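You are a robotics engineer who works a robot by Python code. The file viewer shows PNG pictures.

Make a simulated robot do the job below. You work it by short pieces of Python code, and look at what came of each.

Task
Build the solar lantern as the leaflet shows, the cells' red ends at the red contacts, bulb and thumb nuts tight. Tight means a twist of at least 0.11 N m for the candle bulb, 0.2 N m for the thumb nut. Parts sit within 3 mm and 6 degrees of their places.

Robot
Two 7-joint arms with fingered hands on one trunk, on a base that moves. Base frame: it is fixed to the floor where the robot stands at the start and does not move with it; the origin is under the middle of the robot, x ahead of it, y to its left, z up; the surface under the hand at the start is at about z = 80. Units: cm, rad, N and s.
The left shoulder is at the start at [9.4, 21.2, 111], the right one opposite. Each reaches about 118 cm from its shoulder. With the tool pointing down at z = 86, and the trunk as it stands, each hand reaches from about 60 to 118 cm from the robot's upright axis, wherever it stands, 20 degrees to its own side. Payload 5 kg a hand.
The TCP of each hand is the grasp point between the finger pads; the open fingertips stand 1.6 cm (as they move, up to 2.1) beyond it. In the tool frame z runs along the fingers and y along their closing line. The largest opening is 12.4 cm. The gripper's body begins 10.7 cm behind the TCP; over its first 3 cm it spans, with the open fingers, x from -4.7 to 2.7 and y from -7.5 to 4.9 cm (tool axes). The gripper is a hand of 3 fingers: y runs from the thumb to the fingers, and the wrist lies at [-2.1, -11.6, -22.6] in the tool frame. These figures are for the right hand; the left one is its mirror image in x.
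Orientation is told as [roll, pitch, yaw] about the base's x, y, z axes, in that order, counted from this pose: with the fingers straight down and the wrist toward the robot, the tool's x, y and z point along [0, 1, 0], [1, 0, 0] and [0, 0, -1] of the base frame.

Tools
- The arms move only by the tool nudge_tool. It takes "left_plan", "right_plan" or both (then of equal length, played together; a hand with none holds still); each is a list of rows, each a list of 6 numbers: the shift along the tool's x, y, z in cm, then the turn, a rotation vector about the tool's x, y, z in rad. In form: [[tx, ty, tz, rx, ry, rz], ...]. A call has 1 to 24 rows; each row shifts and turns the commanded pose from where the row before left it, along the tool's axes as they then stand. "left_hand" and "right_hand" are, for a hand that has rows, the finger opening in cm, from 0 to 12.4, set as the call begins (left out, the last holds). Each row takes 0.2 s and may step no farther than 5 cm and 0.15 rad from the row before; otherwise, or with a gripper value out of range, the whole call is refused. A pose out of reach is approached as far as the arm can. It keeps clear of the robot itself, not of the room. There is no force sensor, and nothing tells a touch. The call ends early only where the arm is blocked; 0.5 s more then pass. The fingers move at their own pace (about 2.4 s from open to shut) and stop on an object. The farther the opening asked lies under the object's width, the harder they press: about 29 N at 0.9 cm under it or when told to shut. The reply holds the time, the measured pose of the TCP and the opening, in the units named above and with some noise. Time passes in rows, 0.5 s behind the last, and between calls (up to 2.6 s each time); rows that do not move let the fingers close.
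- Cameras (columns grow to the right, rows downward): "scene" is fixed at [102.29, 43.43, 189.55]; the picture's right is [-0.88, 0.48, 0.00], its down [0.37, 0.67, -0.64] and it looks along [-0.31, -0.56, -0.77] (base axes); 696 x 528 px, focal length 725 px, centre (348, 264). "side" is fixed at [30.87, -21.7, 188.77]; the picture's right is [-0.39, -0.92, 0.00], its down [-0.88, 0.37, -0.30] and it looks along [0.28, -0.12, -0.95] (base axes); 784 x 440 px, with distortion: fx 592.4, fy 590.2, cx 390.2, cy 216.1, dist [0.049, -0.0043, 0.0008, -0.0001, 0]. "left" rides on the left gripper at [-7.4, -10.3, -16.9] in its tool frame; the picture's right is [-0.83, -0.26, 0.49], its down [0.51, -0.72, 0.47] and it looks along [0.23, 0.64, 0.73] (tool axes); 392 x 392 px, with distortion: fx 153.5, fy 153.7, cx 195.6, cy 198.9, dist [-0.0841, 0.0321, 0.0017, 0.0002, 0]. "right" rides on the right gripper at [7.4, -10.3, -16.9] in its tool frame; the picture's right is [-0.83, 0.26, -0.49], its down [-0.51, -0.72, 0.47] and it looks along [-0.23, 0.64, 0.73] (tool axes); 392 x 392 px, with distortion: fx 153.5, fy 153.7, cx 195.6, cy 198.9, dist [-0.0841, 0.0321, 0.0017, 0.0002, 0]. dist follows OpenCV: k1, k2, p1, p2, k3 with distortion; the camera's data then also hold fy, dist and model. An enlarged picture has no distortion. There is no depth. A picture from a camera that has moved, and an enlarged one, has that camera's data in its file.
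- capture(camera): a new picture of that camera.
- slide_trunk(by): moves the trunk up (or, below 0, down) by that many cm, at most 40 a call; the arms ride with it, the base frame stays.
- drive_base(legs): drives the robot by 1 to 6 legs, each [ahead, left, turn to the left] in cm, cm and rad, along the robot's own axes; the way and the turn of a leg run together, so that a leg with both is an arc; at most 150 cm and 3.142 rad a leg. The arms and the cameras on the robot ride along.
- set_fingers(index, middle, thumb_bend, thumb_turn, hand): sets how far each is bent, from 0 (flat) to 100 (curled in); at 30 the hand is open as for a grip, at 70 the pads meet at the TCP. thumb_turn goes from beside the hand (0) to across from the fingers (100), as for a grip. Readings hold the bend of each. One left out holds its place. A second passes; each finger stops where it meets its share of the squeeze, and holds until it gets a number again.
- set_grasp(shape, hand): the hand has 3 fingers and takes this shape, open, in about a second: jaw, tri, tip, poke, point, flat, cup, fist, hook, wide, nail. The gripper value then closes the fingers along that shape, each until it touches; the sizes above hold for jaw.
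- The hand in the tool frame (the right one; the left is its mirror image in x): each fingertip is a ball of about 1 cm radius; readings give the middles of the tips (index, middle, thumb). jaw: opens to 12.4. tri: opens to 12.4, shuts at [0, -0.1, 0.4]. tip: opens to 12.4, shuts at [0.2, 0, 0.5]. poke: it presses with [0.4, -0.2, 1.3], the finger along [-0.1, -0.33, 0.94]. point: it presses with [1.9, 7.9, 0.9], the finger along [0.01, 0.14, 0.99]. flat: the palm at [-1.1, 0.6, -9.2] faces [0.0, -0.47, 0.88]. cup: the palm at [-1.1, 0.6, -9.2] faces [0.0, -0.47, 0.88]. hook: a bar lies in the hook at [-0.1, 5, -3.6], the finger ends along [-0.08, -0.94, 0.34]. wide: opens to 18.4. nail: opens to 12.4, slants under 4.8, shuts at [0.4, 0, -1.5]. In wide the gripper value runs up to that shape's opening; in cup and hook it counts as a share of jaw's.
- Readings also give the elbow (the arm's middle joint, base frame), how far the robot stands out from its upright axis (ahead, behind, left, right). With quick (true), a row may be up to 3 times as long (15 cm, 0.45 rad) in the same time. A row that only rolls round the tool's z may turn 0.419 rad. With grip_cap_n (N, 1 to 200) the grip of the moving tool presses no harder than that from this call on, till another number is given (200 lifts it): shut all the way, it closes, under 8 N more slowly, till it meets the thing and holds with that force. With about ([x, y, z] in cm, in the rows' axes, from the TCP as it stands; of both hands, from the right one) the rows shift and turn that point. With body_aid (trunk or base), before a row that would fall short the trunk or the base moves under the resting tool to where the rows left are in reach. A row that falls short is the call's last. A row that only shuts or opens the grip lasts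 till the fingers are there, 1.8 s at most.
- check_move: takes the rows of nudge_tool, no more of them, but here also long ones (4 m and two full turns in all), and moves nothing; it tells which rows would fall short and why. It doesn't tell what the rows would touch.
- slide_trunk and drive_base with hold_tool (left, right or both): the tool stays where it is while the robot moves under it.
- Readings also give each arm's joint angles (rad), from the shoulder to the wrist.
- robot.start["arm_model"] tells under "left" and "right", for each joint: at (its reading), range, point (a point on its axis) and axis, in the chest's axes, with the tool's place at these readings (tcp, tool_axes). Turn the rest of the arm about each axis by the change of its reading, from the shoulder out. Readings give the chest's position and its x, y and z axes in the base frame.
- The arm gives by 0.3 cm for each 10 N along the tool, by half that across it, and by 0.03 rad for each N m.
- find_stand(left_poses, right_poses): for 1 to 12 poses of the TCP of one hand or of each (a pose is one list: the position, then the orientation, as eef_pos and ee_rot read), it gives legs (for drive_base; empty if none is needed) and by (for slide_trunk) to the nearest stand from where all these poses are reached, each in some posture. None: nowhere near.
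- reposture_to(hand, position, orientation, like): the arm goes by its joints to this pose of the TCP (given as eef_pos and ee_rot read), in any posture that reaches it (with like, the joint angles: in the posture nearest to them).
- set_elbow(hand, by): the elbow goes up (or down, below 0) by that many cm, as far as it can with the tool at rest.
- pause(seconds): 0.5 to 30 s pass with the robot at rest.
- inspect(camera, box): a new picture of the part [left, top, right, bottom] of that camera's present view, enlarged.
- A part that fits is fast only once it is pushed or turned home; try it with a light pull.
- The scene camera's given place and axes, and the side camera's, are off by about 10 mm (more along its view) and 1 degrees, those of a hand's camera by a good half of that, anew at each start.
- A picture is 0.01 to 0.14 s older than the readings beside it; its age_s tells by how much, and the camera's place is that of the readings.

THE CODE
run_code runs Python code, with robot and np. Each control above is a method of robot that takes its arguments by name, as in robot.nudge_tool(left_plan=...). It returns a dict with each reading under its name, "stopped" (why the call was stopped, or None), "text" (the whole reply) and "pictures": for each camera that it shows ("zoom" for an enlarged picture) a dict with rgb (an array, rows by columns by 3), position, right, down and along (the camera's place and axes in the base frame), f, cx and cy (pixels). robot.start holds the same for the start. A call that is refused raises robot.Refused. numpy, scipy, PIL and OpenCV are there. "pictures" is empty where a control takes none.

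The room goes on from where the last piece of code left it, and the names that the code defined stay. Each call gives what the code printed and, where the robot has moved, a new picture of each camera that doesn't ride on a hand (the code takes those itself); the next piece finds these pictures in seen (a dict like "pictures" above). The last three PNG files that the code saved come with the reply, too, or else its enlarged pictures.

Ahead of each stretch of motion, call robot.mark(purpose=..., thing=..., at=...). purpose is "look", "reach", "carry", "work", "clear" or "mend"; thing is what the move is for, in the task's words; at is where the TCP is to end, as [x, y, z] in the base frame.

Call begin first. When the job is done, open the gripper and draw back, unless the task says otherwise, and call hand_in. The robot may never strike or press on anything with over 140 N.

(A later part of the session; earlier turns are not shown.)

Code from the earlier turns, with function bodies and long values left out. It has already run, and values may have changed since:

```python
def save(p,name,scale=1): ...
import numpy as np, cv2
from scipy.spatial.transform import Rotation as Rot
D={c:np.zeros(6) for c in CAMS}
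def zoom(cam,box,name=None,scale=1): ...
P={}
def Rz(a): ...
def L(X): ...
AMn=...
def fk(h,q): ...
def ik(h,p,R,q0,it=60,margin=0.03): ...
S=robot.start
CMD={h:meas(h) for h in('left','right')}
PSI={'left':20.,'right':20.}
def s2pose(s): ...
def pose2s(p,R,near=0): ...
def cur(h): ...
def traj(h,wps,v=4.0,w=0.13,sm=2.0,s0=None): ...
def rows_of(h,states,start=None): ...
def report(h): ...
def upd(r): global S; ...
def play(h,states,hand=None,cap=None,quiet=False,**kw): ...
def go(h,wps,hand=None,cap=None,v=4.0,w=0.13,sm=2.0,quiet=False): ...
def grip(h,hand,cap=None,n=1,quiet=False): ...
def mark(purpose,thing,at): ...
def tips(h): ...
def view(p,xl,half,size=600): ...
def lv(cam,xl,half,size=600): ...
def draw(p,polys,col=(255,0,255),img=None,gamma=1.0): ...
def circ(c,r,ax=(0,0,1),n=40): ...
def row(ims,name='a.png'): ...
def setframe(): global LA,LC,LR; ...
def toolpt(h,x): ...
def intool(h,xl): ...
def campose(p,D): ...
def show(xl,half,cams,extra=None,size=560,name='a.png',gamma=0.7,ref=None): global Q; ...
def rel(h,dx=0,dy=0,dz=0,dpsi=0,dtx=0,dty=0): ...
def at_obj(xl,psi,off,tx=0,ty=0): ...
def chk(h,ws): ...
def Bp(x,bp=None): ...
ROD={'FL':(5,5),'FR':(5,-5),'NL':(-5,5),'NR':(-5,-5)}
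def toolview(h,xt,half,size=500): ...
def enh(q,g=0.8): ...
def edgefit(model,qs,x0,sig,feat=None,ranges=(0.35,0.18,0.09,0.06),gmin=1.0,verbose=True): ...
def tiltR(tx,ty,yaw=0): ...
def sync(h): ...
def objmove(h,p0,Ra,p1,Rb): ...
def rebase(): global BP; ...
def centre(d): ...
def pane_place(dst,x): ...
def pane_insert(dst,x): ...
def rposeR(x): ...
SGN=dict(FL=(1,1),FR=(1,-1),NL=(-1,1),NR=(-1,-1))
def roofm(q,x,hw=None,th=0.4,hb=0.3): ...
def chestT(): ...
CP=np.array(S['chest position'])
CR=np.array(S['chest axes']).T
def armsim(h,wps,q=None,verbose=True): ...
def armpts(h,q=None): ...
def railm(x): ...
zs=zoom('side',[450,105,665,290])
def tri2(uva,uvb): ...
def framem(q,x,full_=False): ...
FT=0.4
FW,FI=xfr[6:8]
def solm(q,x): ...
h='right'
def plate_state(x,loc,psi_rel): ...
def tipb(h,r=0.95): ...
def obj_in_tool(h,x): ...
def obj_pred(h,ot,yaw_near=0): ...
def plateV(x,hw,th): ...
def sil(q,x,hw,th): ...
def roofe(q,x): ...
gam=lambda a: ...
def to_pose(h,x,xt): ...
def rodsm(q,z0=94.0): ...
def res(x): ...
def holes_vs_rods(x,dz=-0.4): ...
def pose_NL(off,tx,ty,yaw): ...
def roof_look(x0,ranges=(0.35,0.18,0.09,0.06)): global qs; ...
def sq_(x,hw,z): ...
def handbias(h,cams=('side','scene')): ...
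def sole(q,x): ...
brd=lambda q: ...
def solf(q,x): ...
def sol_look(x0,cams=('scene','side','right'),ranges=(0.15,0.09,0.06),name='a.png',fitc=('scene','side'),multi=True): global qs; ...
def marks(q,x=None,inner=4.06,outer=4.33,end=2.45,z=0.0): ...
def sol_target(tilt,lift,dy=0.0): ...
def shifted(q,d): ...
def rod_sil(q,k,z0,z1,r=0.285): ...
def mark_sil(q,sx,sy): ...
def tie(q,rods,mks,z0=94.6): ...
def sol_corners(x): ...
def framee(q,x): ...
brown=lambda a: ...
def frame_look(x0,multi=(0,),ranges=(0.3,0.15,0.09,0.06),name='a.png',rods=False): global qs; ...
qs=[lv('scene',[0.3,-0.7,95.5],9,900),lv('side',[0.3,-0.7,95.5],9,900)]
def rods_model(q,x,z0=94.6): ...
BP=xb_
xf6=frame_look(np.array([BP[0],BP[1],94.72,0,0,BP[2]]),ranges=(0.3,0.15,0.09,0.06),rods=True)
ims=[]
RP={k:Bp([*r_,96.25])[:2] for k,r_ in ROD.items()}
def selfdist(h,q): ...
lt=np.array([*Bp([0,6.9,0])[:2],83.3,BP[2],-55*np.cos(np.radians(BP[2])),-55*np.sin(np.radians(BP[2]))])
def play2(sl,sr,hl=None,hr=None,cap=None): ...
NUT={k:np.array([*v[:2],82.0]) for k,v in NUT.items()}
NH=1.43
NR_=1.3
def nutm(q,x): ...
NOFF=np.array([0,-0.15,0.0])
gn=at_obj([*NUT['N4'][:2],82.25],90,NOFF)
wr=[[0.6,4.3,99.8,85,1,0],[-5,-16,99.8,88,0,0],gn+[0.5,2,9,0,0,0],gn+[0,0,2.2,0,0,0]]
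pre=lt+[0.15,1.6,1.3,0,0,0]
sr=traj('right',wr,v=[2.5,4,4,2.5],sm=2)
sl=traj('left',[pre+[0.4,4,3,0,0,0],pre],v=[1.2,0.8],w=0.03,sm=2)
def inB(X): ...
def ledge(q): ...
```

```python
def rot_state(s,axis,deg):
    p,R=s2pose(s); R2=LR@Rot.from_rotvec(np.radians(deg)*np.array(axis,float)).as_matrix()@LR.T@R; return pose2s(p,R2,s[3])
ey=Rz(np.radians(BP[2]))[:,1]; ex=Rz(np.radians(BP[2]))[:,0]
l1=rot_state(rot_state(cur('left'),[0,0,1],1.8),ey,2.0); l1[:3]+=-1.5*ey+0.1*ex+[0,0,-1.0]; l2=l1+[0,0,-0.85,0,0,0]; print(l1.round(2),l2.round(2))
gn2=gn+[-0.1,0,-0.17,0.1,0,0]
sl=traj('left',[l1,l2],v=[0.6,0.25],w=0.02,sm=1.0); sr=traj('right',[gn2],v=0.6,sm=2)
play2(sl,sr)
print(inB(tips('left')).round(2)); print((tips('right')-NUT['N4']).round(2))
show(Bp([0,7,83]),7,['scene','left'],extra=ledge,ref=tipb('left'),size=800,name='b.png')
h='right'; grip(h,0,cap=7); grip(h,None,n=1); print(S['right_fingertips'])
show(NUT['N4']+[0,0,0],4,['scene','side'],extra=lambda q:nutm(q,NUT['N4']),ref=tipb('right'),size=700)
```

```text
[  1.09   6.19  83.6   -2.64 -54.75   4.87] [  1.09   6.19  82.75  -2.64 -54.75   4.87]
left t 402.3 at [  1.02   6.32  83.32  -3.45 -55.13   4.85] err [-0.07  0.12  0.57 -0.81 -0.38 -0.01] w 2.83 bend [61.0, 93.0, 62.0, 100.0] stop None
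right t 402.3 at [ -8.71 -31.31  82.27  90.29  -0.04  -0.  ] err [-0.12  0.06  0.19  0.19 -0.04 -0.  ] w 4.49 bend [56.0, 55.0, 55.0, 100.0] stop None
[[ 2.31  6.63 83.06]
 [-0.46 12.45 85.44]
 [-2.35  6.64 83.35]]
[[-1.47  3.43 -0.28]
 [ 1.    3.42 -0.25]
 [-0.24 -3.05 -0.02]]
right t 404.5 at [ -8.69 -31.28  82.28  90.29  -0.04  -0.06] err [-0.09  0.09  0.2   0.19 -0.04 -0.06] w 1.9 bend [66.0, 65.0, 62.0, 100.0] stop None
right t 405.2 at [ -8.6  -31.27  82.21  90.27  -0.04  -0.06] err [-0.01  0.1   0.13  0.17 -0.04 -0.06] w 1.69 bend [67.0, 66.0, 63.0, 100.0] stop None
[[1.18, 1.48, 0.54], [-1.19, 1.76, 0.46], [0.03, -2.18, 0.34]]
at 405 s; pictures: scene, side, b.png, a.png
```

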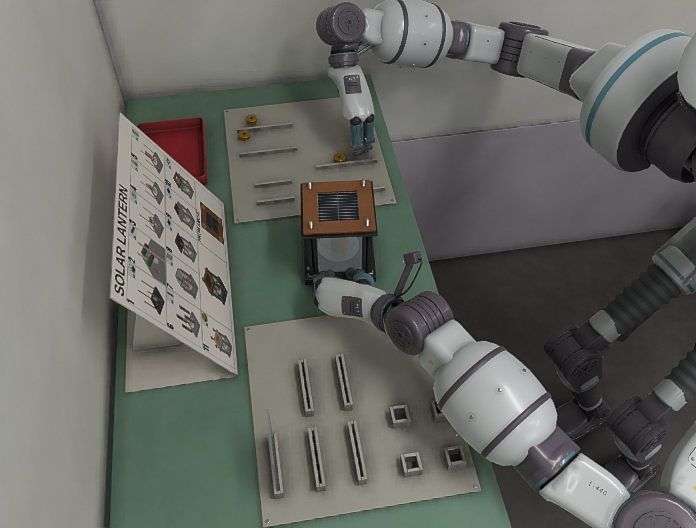

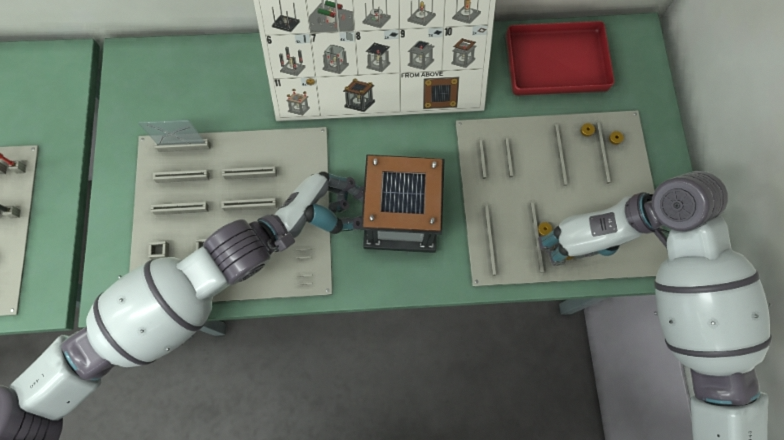

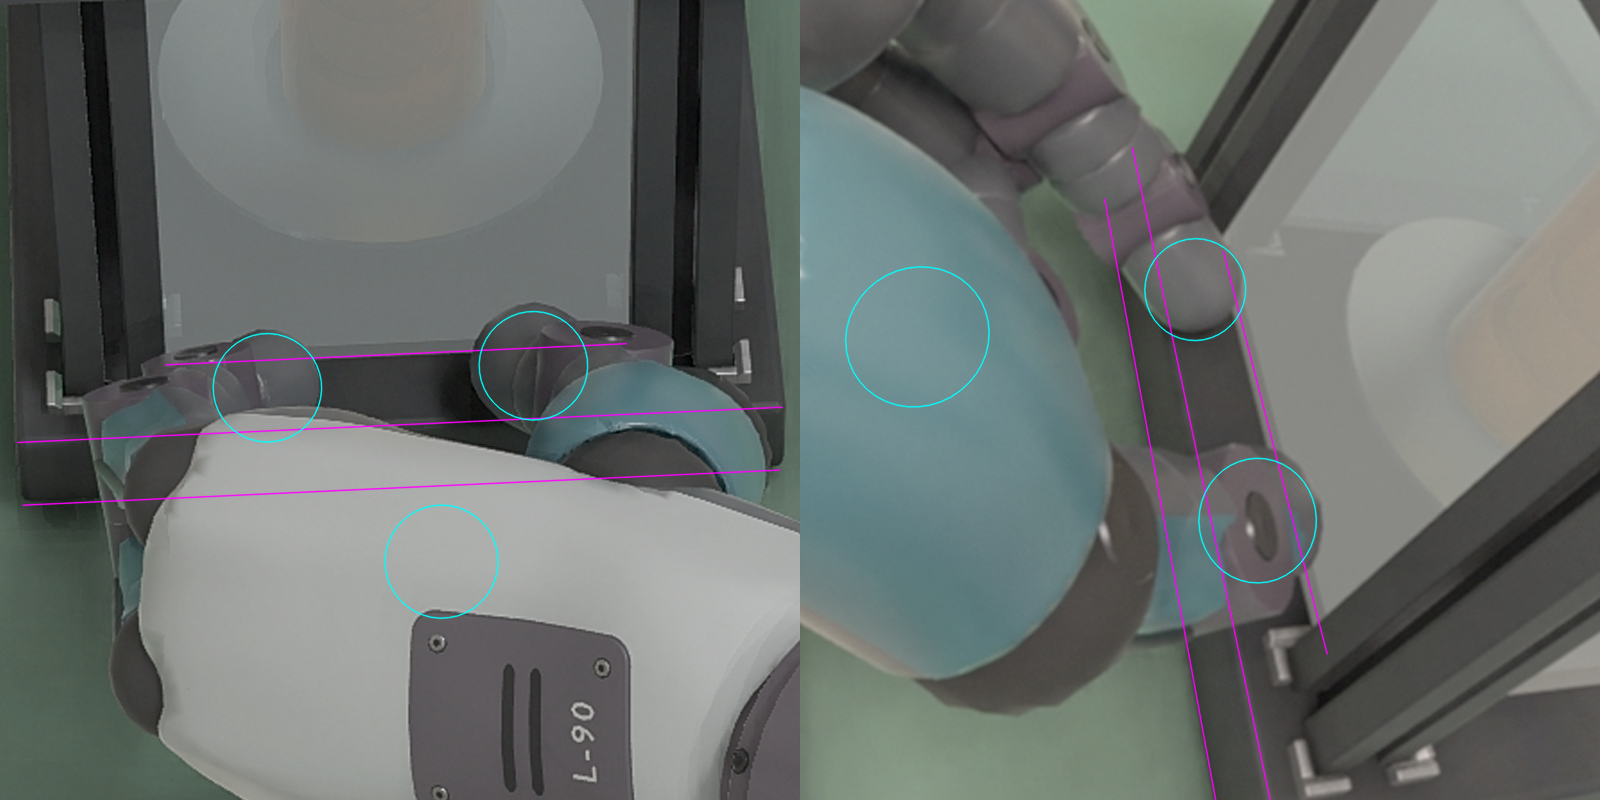

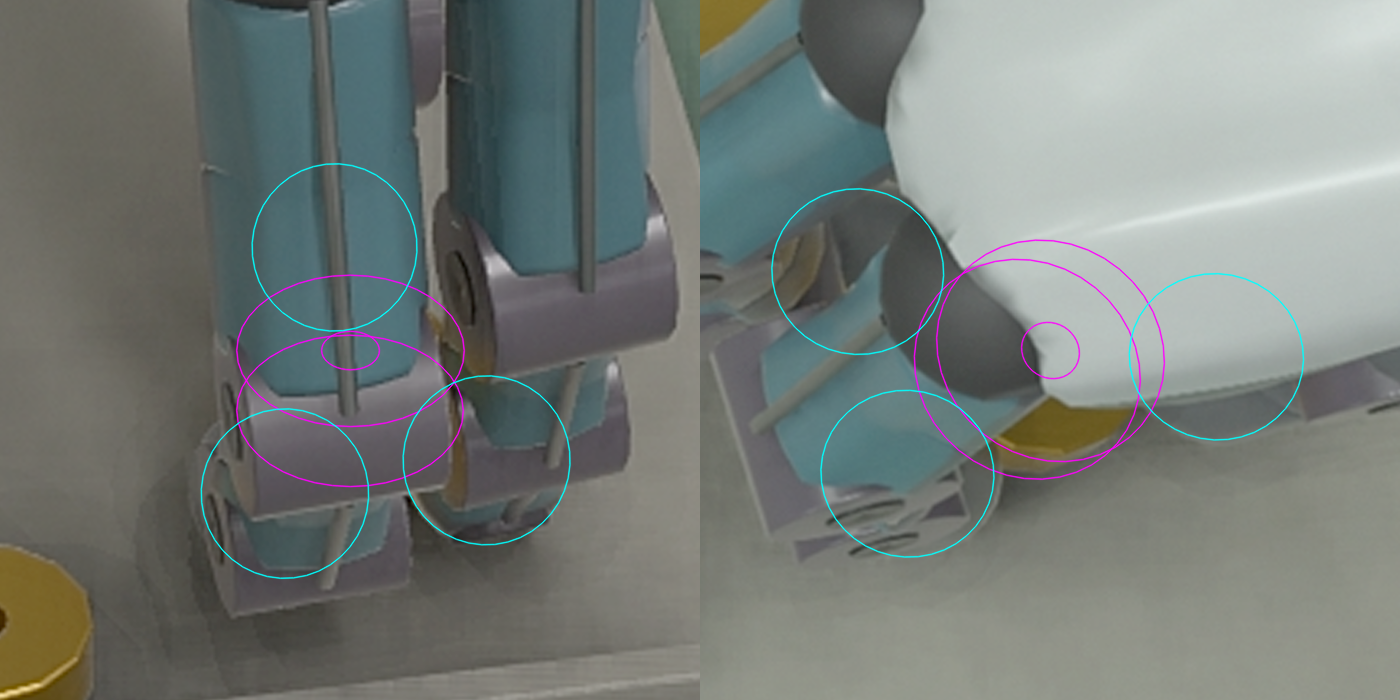

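```python
NT=intool(h,NUT['N4']); print(NT.round(2)); NT=np.array([0.0,-0.1,0.18])
hov=at_obj([*RP['NR'],96.25+NH+0.55],190,NT); print(hov.round(2))
wps=[rel(h,dz=4,dpsi=3),[-7,-19,99.8,140,0,0],hov+[-0.2,-1.5,1.5,-5,0,0],hov]
chk(h,wps); mark('carry','thumb nut',hov)
go(h,wps,v=[2,3,3,1.0],w=0.14,sm=2.5); print(S['right_fingertips'],L(S['right_elbow']).round(0))
xn=np.array([*toolpt(h,NT),0,0]); print(xn.round(2))
show(xn[:3]-[0,0,1.2],3.5,['scene','left','right'],extra=lambda q:nutm(q,xn),ref=lambda q:rodsm(q,94.75),size=620)
```

```text
[-0.1  -0.25  0.21]
[ -5.23  -5.29  98.41 190.     0.     0.  ]
every row is in reach
right t 409.5 at [ -5.25  -5.27  98.59 189.84  -0.05   0.13] err [-0.02  0.02  0.18 -0.16 -0.05  0.13] w 1.7 bend [67.0, 66.0, 63.0, 100.0] stop None
[[1.18, 1.48, 0.54], [-1.35, 1.74, 0.55], [-0.01, -2.17, 0.34]] [-21. -36. 126.]
[-5.15 -5.25 98.41  0.    0.  ]
at 410 s; pictures: scene, side, a.png
```

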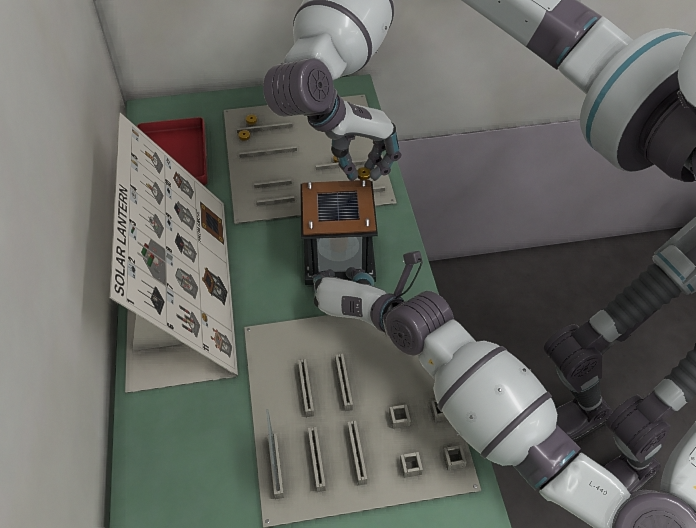

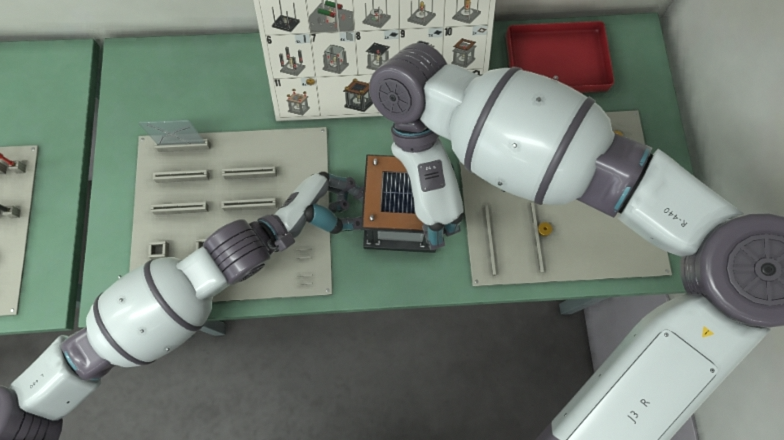

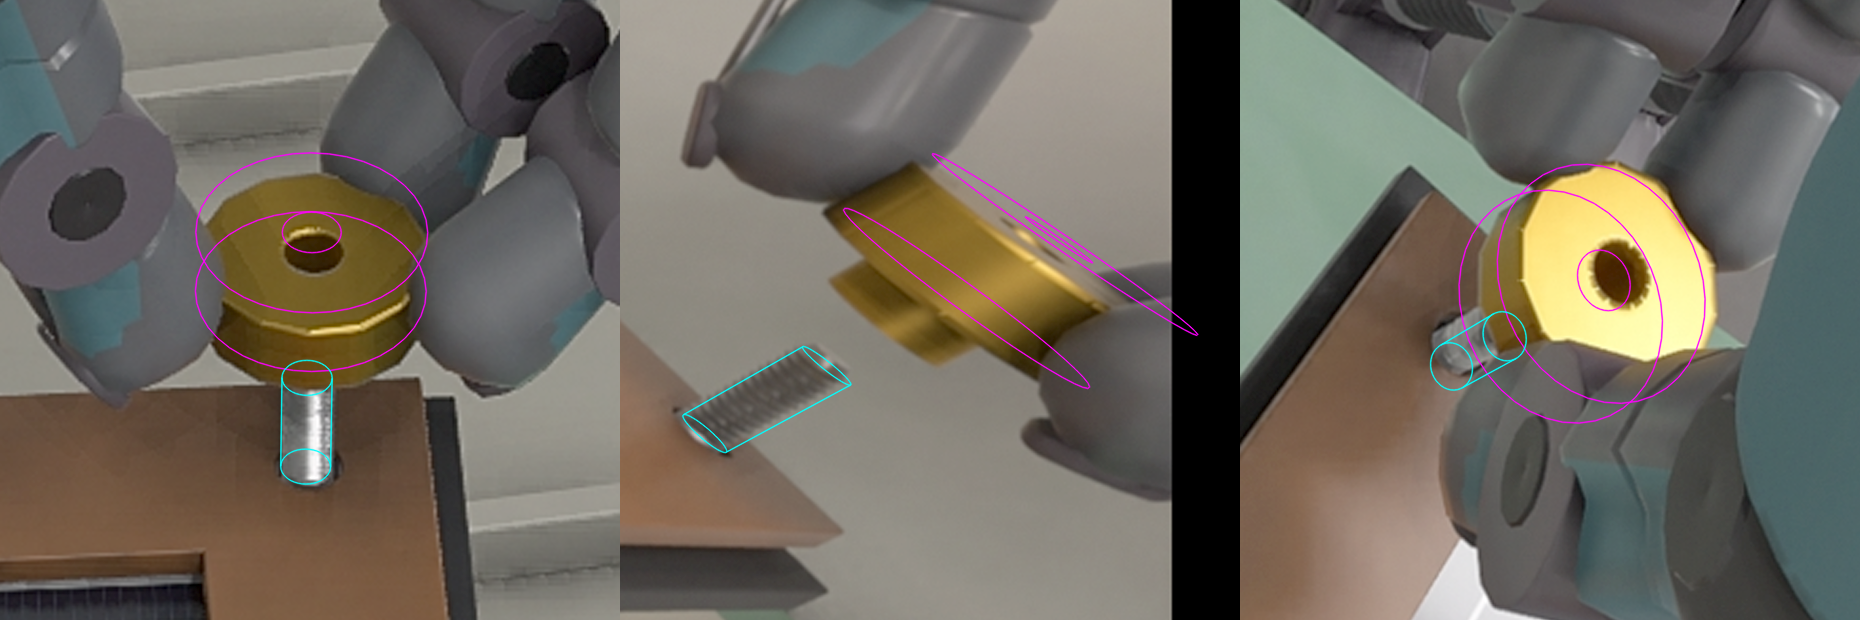

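```python
XFR=np.array([0.29,-0.76,94.75,0,0,-5.3])
def arc_vis(q,c,r,ax,front=True):
    cam=L(campose(q,D)[0]); d=cam-c; d=d-ax*(d@ax); d/=np.linalg.norm(d); v=np.cross(ax,d); t=np.radians(np.linspace(-80,80,15)); s_=1 if front else -1
    return c+r*(np.outer(s_*np.cos(t),d)+np.outer(np.sin(t),v)),v
def nute(q,x):
    x=np.array(x,float); ax=tiltR(x[3],x[4])[:,2]; c=x[:3]; cam=L(campose(q,D)[0]); el=np.degrees(np.arcsin((cam-c)@ax/np.linalg.norm(cam-c)))
    r=1.285; a1,v=arc_vis(q,c-0.9*ax,r,ax); out=[a1,arc_vis(q,c,r-0.03,ax,False)[0],arc_vis(q,c-0.02*ax,r-0.01,ax)[0]]
    out+=[np.array([c-0.1*ax+s_*r*v,c-0.8*ax+s_*r*v]) for s_ in(1,-1)]
    if q['cam']!='left': out.append(circ(c,0.33,ax))
    else: out+=[arc_vis(q,c-1.4*ax,0.62,ax)[0]]+[np.array([c-1.02*ax+s_*0.62*v,c-1.38*ax+s_*0.62*v]) for s_ in(1,-1)]
    return out
def static_m(q,k):
    sg=np.array(SGN[k]); R=rposeR(XFR); cn=lambda a,b,z:XFR[:3]+R@np.array([a*sg[0],b*sg[1],z])
    out=rod_sil(q,k,94.85,95.95)+[circ(cn(5,5,0),0.37)]
    cam=(L(campose(q,D)[0])-XFR[:3])@R
    for ax in(0,1):
        z=-FT if cam[ax]*sg[ax]>FW else 0
        out.append(np.array([cn(FW,3.0,z),cn(FW,6.2,z)]) if ax==0 else np.array([cn(3.0,FW,z),cn(6.2,FW,z)]))
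    return out
def tiek(q,k):
    b_=static_m(q,k); d=edgefit(lambda q_,x:[np.array(p)+x for p in b_],[q],[0,0,0],[.1,.1,.1],feat=gam,ranges=(0.3,0.15,0.08,0.05),verbose=False); return shifted(q,d),d
gold=lambda a:np.stack([a[...,0]+a[...,1]-2*a[...,2],0.6*a.mean(-1)],-1)
def nut_look(k,x0,cams=('scene','left','right'),fit=None,sig=(.2,.2,.3,4,4),name='a.png',ranges=(0.3,0.15,0.08,0.05)):
    global qs
    qs=[]; c=np.array([*RP[k],(x0[2]+94.6)/2])
    for cam in cams:
        q=lv(cam,c,3.3,620)
        if cam in('left','right'): q,d=tiek(q,k)
        qs.append(q)
    x=edgefit(nute,[q for q in qs if q['cam'] in(fit or cams)],x0,sig,feat=gold,ranges=ranges)
    row([draw(q,static_m(q,k),(0,255,255),draw(q,nute(q,x),gamma=0.7)) for q in qs],name)
    hb=x[:3]-1.4*tiltR(x[3],x[4])[:,2]; print('hub-rod',(hb-[*RP[k],96.25]).round(2),'in tool',intool(h,x[:3]).round(2)); return x
xn1=nut_look('NR',xn+[-0.03,0,-0.25,0,0])
xn1b=edgefit(nute,qs[:2],xn1,(.2,.2,.3,4,4),feat=gold,ranges=(0.1,0.06,0.04)); xn1c=edgefit(nute,[qs[0],qs[2]],xn1,(.2,.2,.3,4,4),feat=gold,ranges=(0.1,0.06,0.04))
```

```text
fit [-5.13 -5.02 98.32 -0.37 -1.09] inl 117 / 177
hub-rod [0.03 0.24 0.67] in tool [-0.22 -0.17  0.27]
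fit [-5.14 -5.02 98.32 -0.47 -0.9 ] inl 92 / 120
fit [-5.13 -5.03 98.3  -1.15 -2.76] inl 76 / 114
at 410 s; pictures: a.png
```

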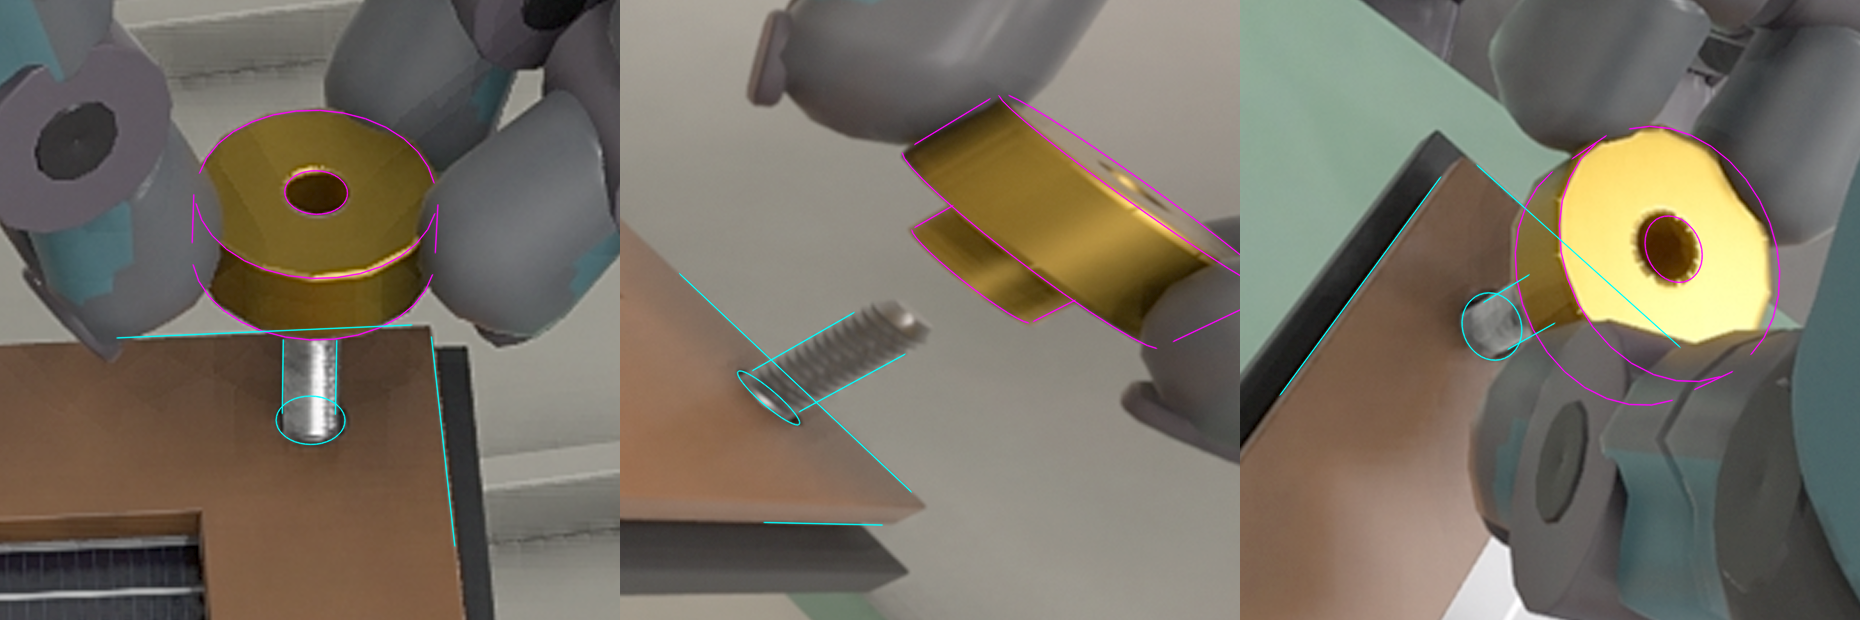

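```python
def nut_to(x,k,ztop):
    return objmove(h,np.array(x[:3]),tiltR(x[3],x[4]),np.array([*RP[k],ztop]),np.eye(3))
w=nut_to(xn1,'NR',96.25+1.4+0.15); print(w.round(2))
go(h,[w],v=0.25,w=0.01,sm=1.0)
xn2=nut_look('NR',[*RP['NR'],97.8,0,0])
```

```text
[ -5.23  -5.54  97.89 190.     0.37   1.09]
right t 410.6 at [ -5.33  -5.46  97.96 189.89  -0.02   1.03] err [-0.1   0.08  0.08 -0.11 -0.39 -0.06] w 1.54 bend [66.0, 66.0, 64.0, 100.0] stop None
fit [-5.18 -5.27 97.69  1.29  0.75] inl 126 / 177
hub-rod [-0.07  0.03  0.04] in tool [-0.16 -0.19  0.27]
at 411 s; pictures: scene, side, a.png
```

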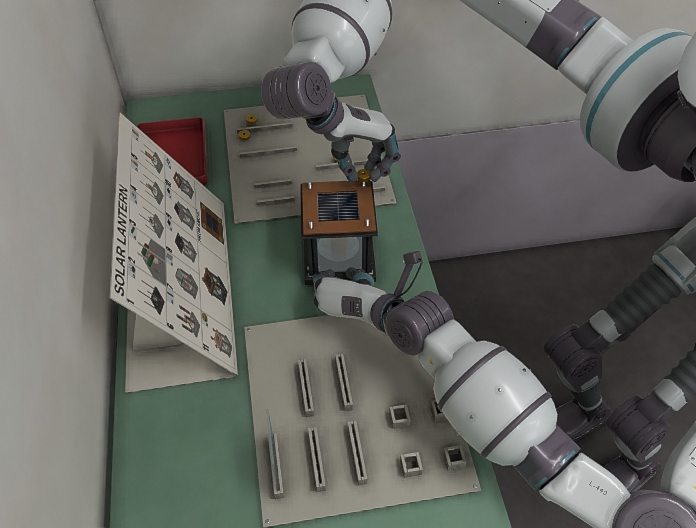

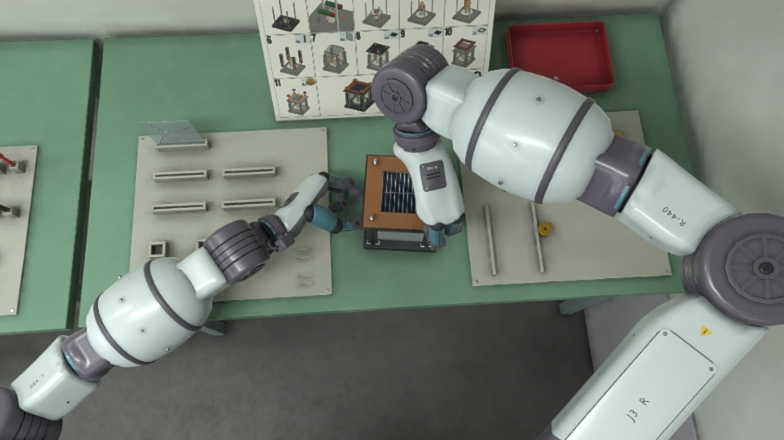

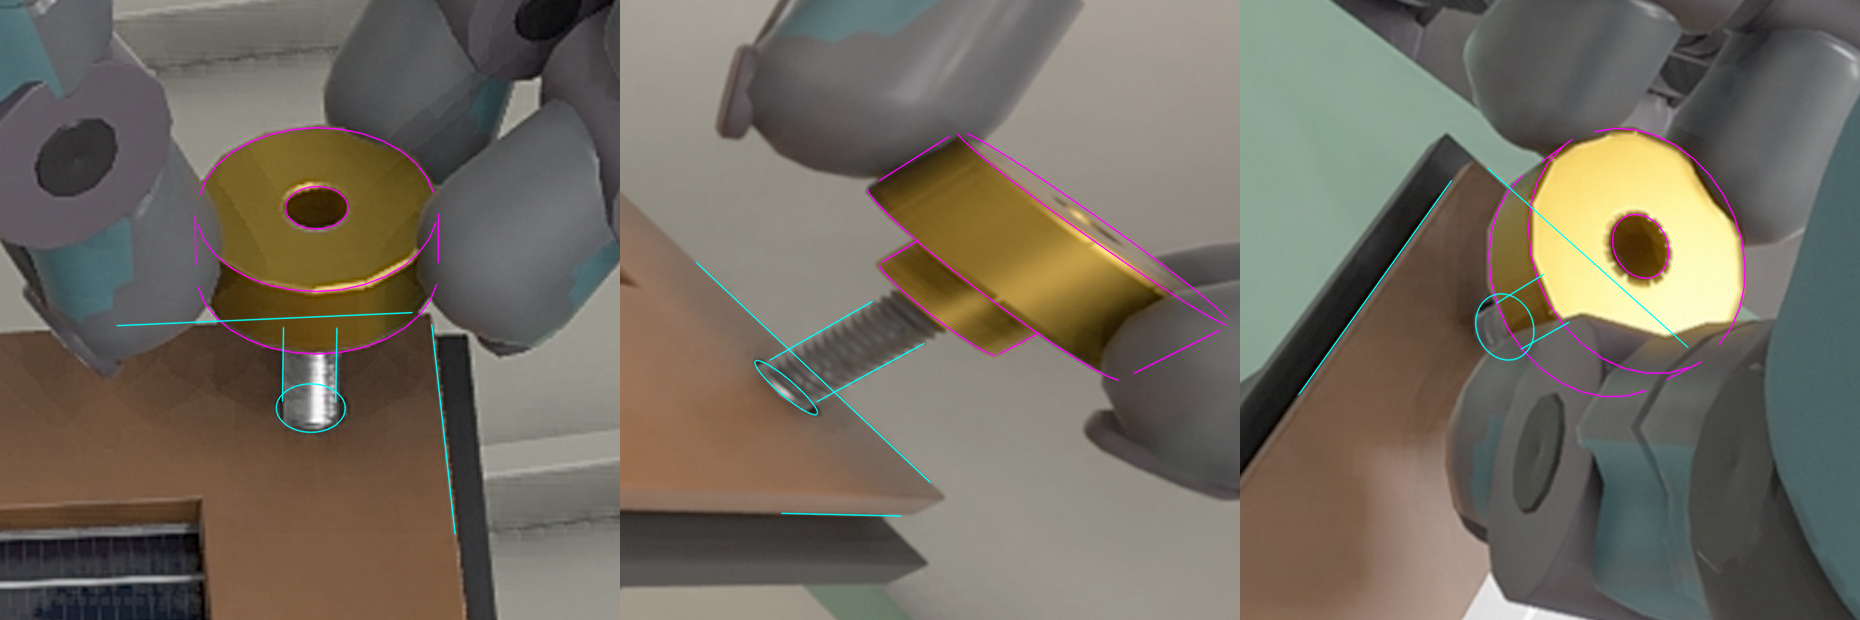

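```python
a1=rel(h,dx=0.06,dy=-0.01,dty=-0.4)
play(h,[a1+[0,0,-d,0,0,0] for d in(0.03,0.15,0.3,0.5)])
xn3=nut_look('NR',[*RP['NR'],97.25,0,0])
```

```text
right t 411.8 at [ -5.23  -5.49  97.48 189.89   0.     0.93] err [-0.06  0.06  0.09 -0.11 -0.37  0.24] w 1.54 bend [66.0, 66.0, 64.0, 100.0] stop None
fit [-5.12 -5.27 97.21  1.42  0.64] inl 128 / 177
hub-rod [-0.01  0.04 -0.43] in tool [-0.2  -0.14  0.26]
at 412 s; pictures: scene, side, a.png
```

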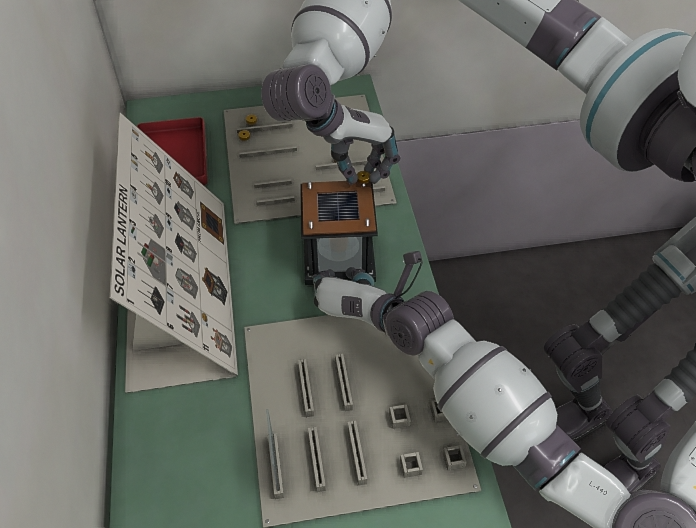

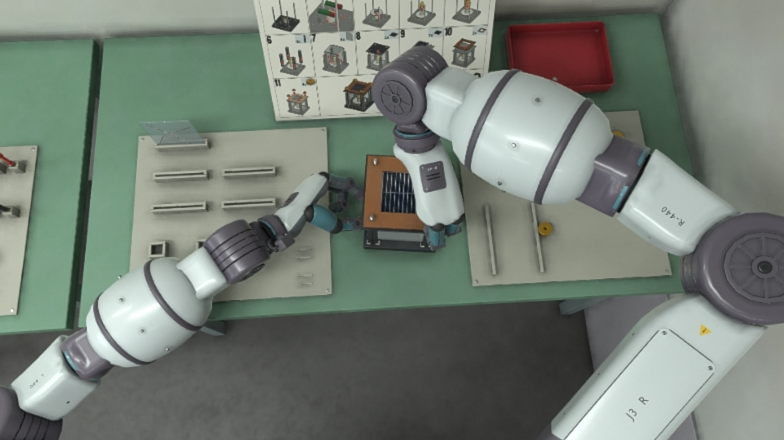

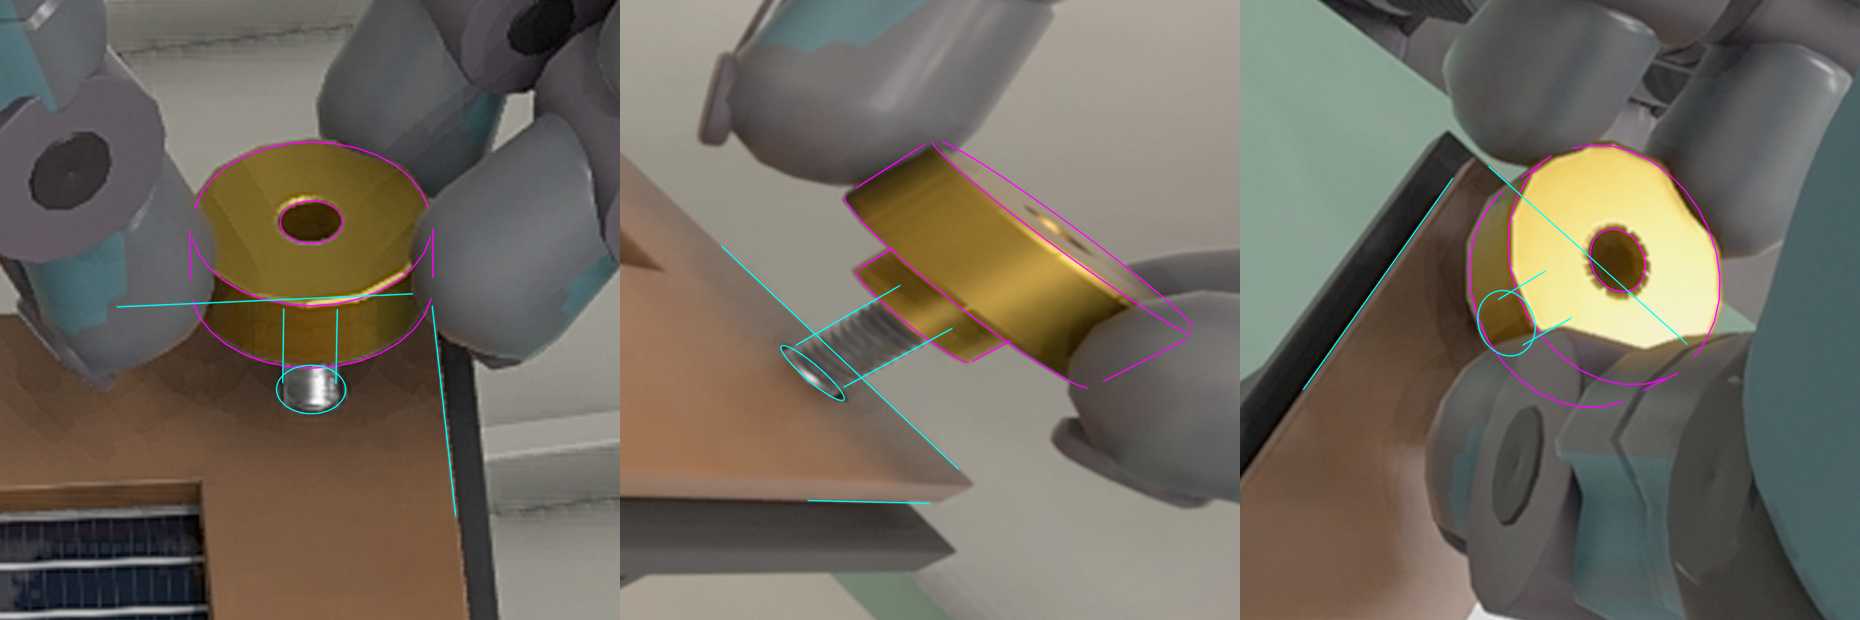

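```python
a1=cur(h)
play(h,[a1+[0,0,-d,0,0,0] for d in(0.15,0.35,0.55,0.75)])
xn4=nut_look('NR',[*RP['NR'],96.6,0,0])
```

```text
right t 413.1 at [ -5.33  -5.55  96.76 189.92  -0.01   1.02] err [-0.16 -0.    0.13 -0.08 -0.38  0.33] w 1.58 bend [66.0, 65.0, 64.0, 100.0] stop None
fit [-5.16 -5.22 96.57  0.38  0.06] inl 120 / 177
hub-rod [-0.03  0.06 -1.08] in tool [-0.3  -0.23  0.19]
at 413 s; pictures: scene, side, a.png
```

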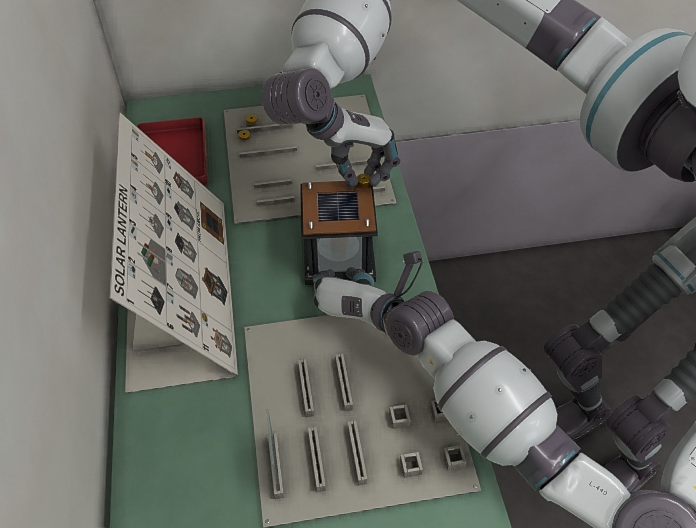

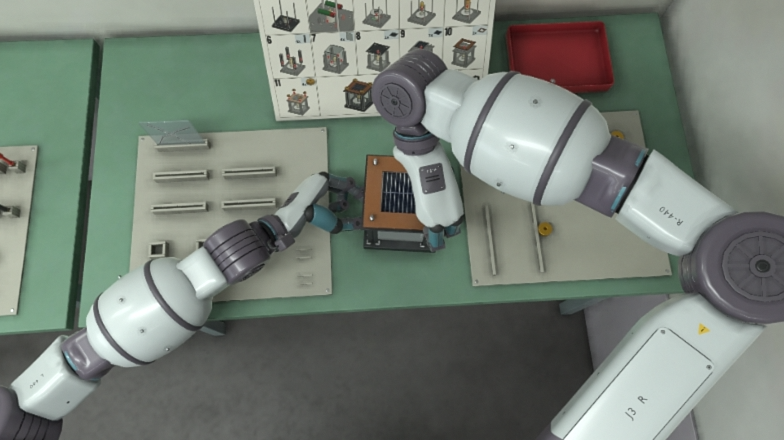

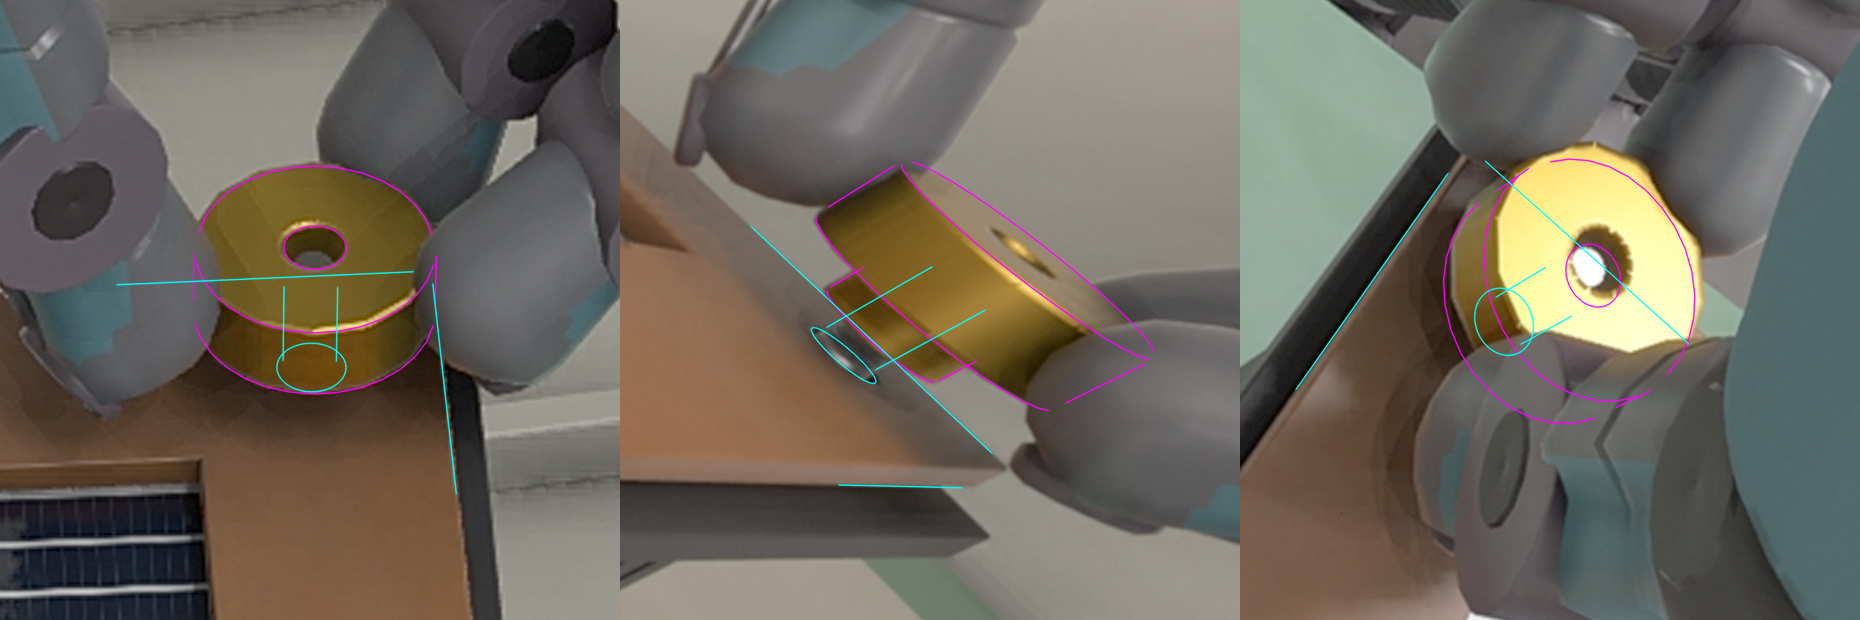

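```python
OFFP=[-90,-50,0,90,190,220]; OFFV=np.array([[0.05,-0.12],[0.1,-0.08],[0.12,0.0],[-0.18,0.2],[-0.04,-0.26],[0.0,-0.28]])
from scipy.interpolate import PchipInterpolator
def nut_state(k,psi,z):
    o=PchipInterpolator(OFFP,OFFV)(psi); return np.array([RP[k][0]+o[0],RP[k][1]+o[1],z,psi,0,0])
def stroke(k,p0,p1,z0,z1,n=24):
    u=np.minimum(np.minimum((np.arange(n)+1)/3.0,(n-np.arange(n))/3.0),1.0); t=np.cumsum(u)/u.sum()
    d0=cur(h)-nut_state(k,p0,z0)
    return [nut_state(k,p0+(p1-p0)*tt,z0+(z1-z0)*tt)+d0*max(0,1-4*tt) for tt in t]
z0=cur(h)[2]; st=stroke('NR',190,-70,z0-0.1,z0-0.2)
print(robot.check_move(right_plan=rows_of(h,st))['text'][:300])
print(np.abs(np.diff(np.array(st)[:,3])).max())
def nphase(cam='right',c=None):
    q=toolview(h,np.array([-0.1,-0.1,0.5]),2.4,500); return q
V0=nphase()
mark('work','thumb nut',st[-1])
play(h,st,quick=True); print(S['right_fingertips'],L(S['right_elbow']).round(0))
V1=nphase(); row([enh(V0),enh(V1)],'b.png')
xn5=nut_look('NR',[*RP['NR'],96.5,0,0],fit=('scene','left'),sig=(.02,.02,.3,.5,.5))
```

```text
every row is in reach
right fingertips at the last pose, as now bent (base frame): [[54.9, -41.4, 96.1], [52.4, -41.6, 96.1], [53.6, -37.8, 96.2]]
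11.818181818181841
right t 418.3 at [ -5.12  -5.24  96.74 -69.98   0.08  -0.08] err [-0.07  0.13  0.31  0.02  0.08 -0.08] w 1.92 bend [67.0, 67.0, 62.0, 100.0] stop None
[[1.15, 1.52, 0.45], [-1.2, 1.41, 0.43], [0.05, -2.09, 0.31]] [-24. -36. 130.]
fit [-5.13 -5.36 96.34  0.37 -0.57] inl 55 / 120
hub-rod [ 0.01 -0.08 -1.31] in tool [-0.05  0.11  0.41]
at 418 s; pictures: scene, side, b.png, a.png
```

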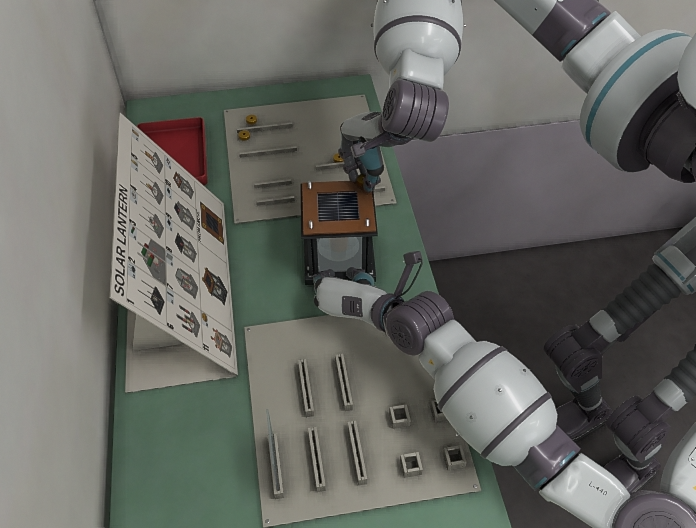

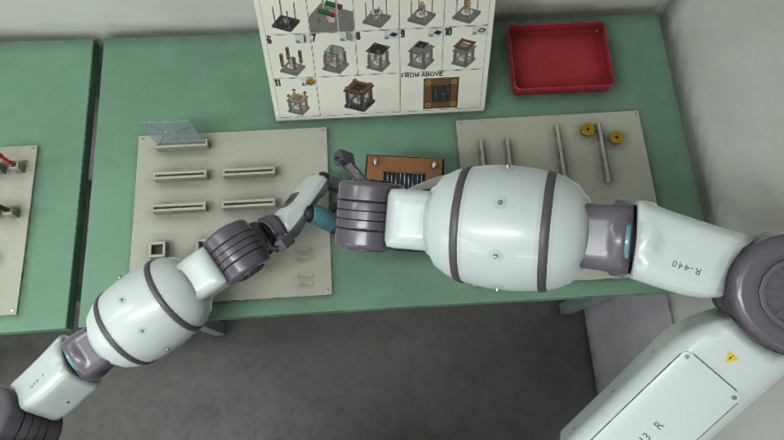

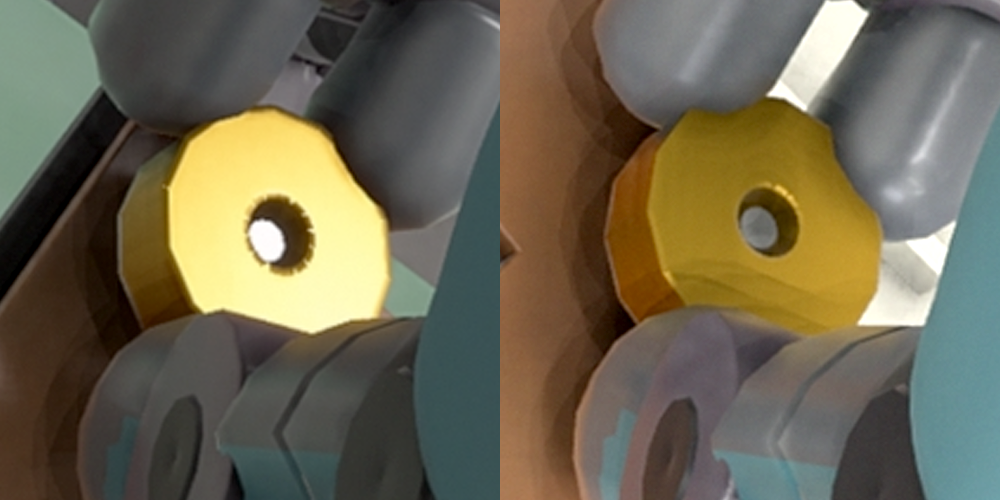

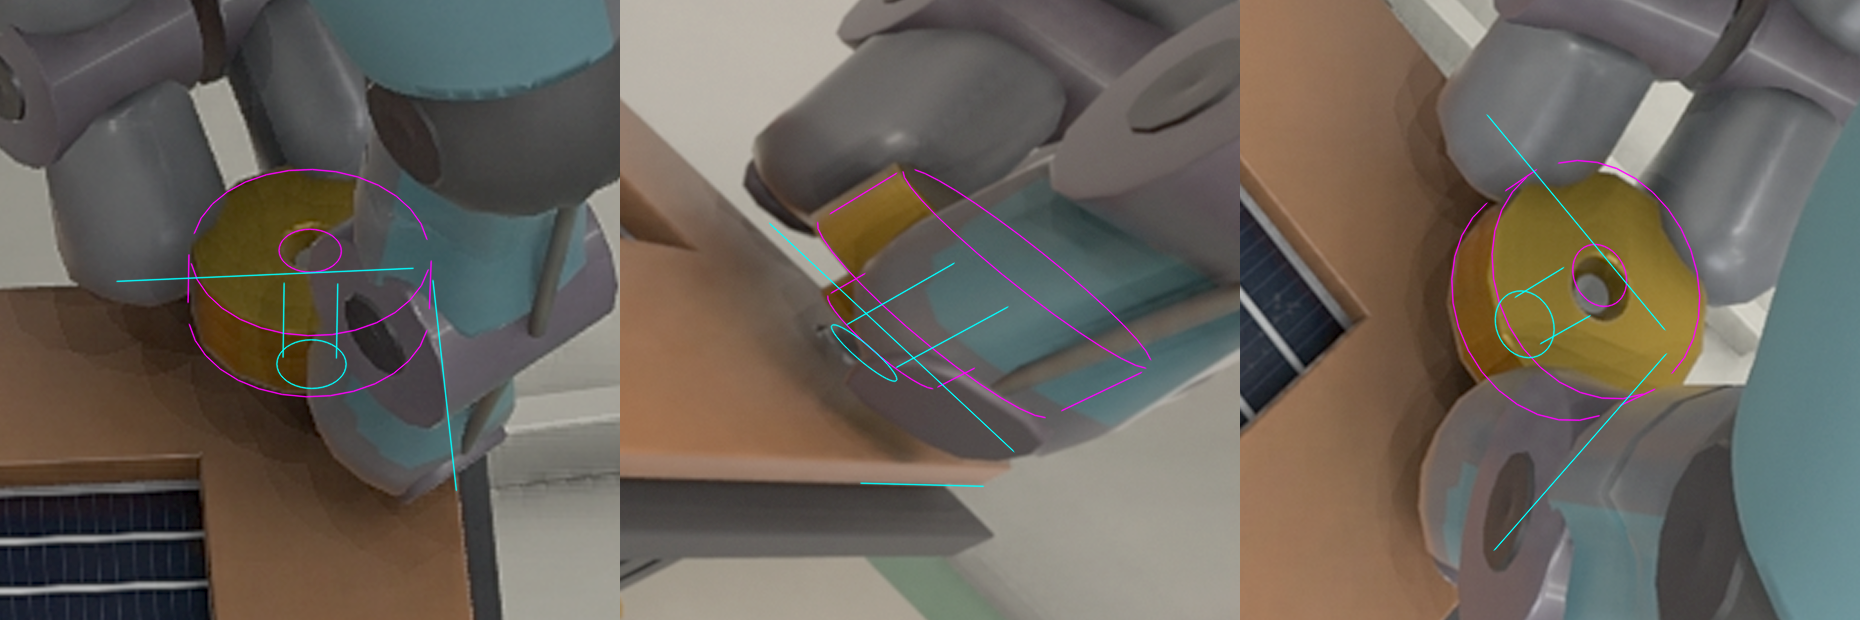

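```python
ZG=96.42; P0,P1=200,-70
def nut_z(k,z0,show_=True):
    q=lv('scene',[*RP[k],95.8],3.3,620); best=None
    for dz in(-0.1,0,0.1):
        x=edgefit(lambda q_,x:nute(q_,[RP[k][0]+x[1],RP[k][1],x[0],0,0]),[q],[z0+dz,0],(.3,.05),feat=gold,ranges=(0.12,0.06,0.04),verbose=False)
        if best is None or edgefit.inl>best[0]: best=(edgefit.inl,x)
    x=best[1]; print('nut top z %.3f dx %.2f inl %d'%(x[0],x[1],best[0]))
    return x[0],draw(q,static_m(q,k)[-2:],(0,255,255),draw(q,nute(q,[RP[k][0]+x[1],RP[k][1],x[0],0,0]),gamma=0.7))
def swing_back(k,p_to=None,z=None,n=18):
    p_to=P0 if p_to is None else p_to; z=ZG if z is None else z
    c=cur(h); st=stroke(k,c[3],p_to,c[2],z,n); up=0.35*np.sin(np.linspace(0,np.pi,n+1)[1:])**0.5
    st=[s+[0,0,u if np.isfinite(u) else 0,0,0,0] for s,u in zip(st,up)]
    play(h,[c,c]+st,hand=3.8,quick=True)
print(robot.check_move(right_plan=rows_of(h,stroke('NR',-70,P0,ZG,ZG)))['text'][:200])
swing_back('NR'); print(S['right_fingertips'])
z_,im=nut_z('NR',96.48); ql=lv('left',[*RP['NR'],95.8],3.3,620); row([im,draw(ql,[],gamma=0.7),enh(toolview(h,np.array([-0.1,-0.1,0.5]),3.0,620))])
```

```text
every row is in reach
right fingertips at the last pose, as now bent (base frame): [[52.0, -41.2, 96.2], [52.1, -38.8, 96.2], [55.7, -40.1, 96.2]]
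right t 423.7 at [ -5.34  -5.62  96.59 199.91  -0.07   0.11] err [-0.18 -0.08  0.17 -0.09 -0.07  0.11] w 3.91 bend [58.0, 58.0, 57.0, 100.0] stop None
[[1.2, 2.85, 0.58], [-1.16, 2.85, 0.57], [0.02, -2.97, 0.29]]
nut top z 96.456 dx -0.03 inl 56
at 424 s; pictures: scene, side, a.png
```

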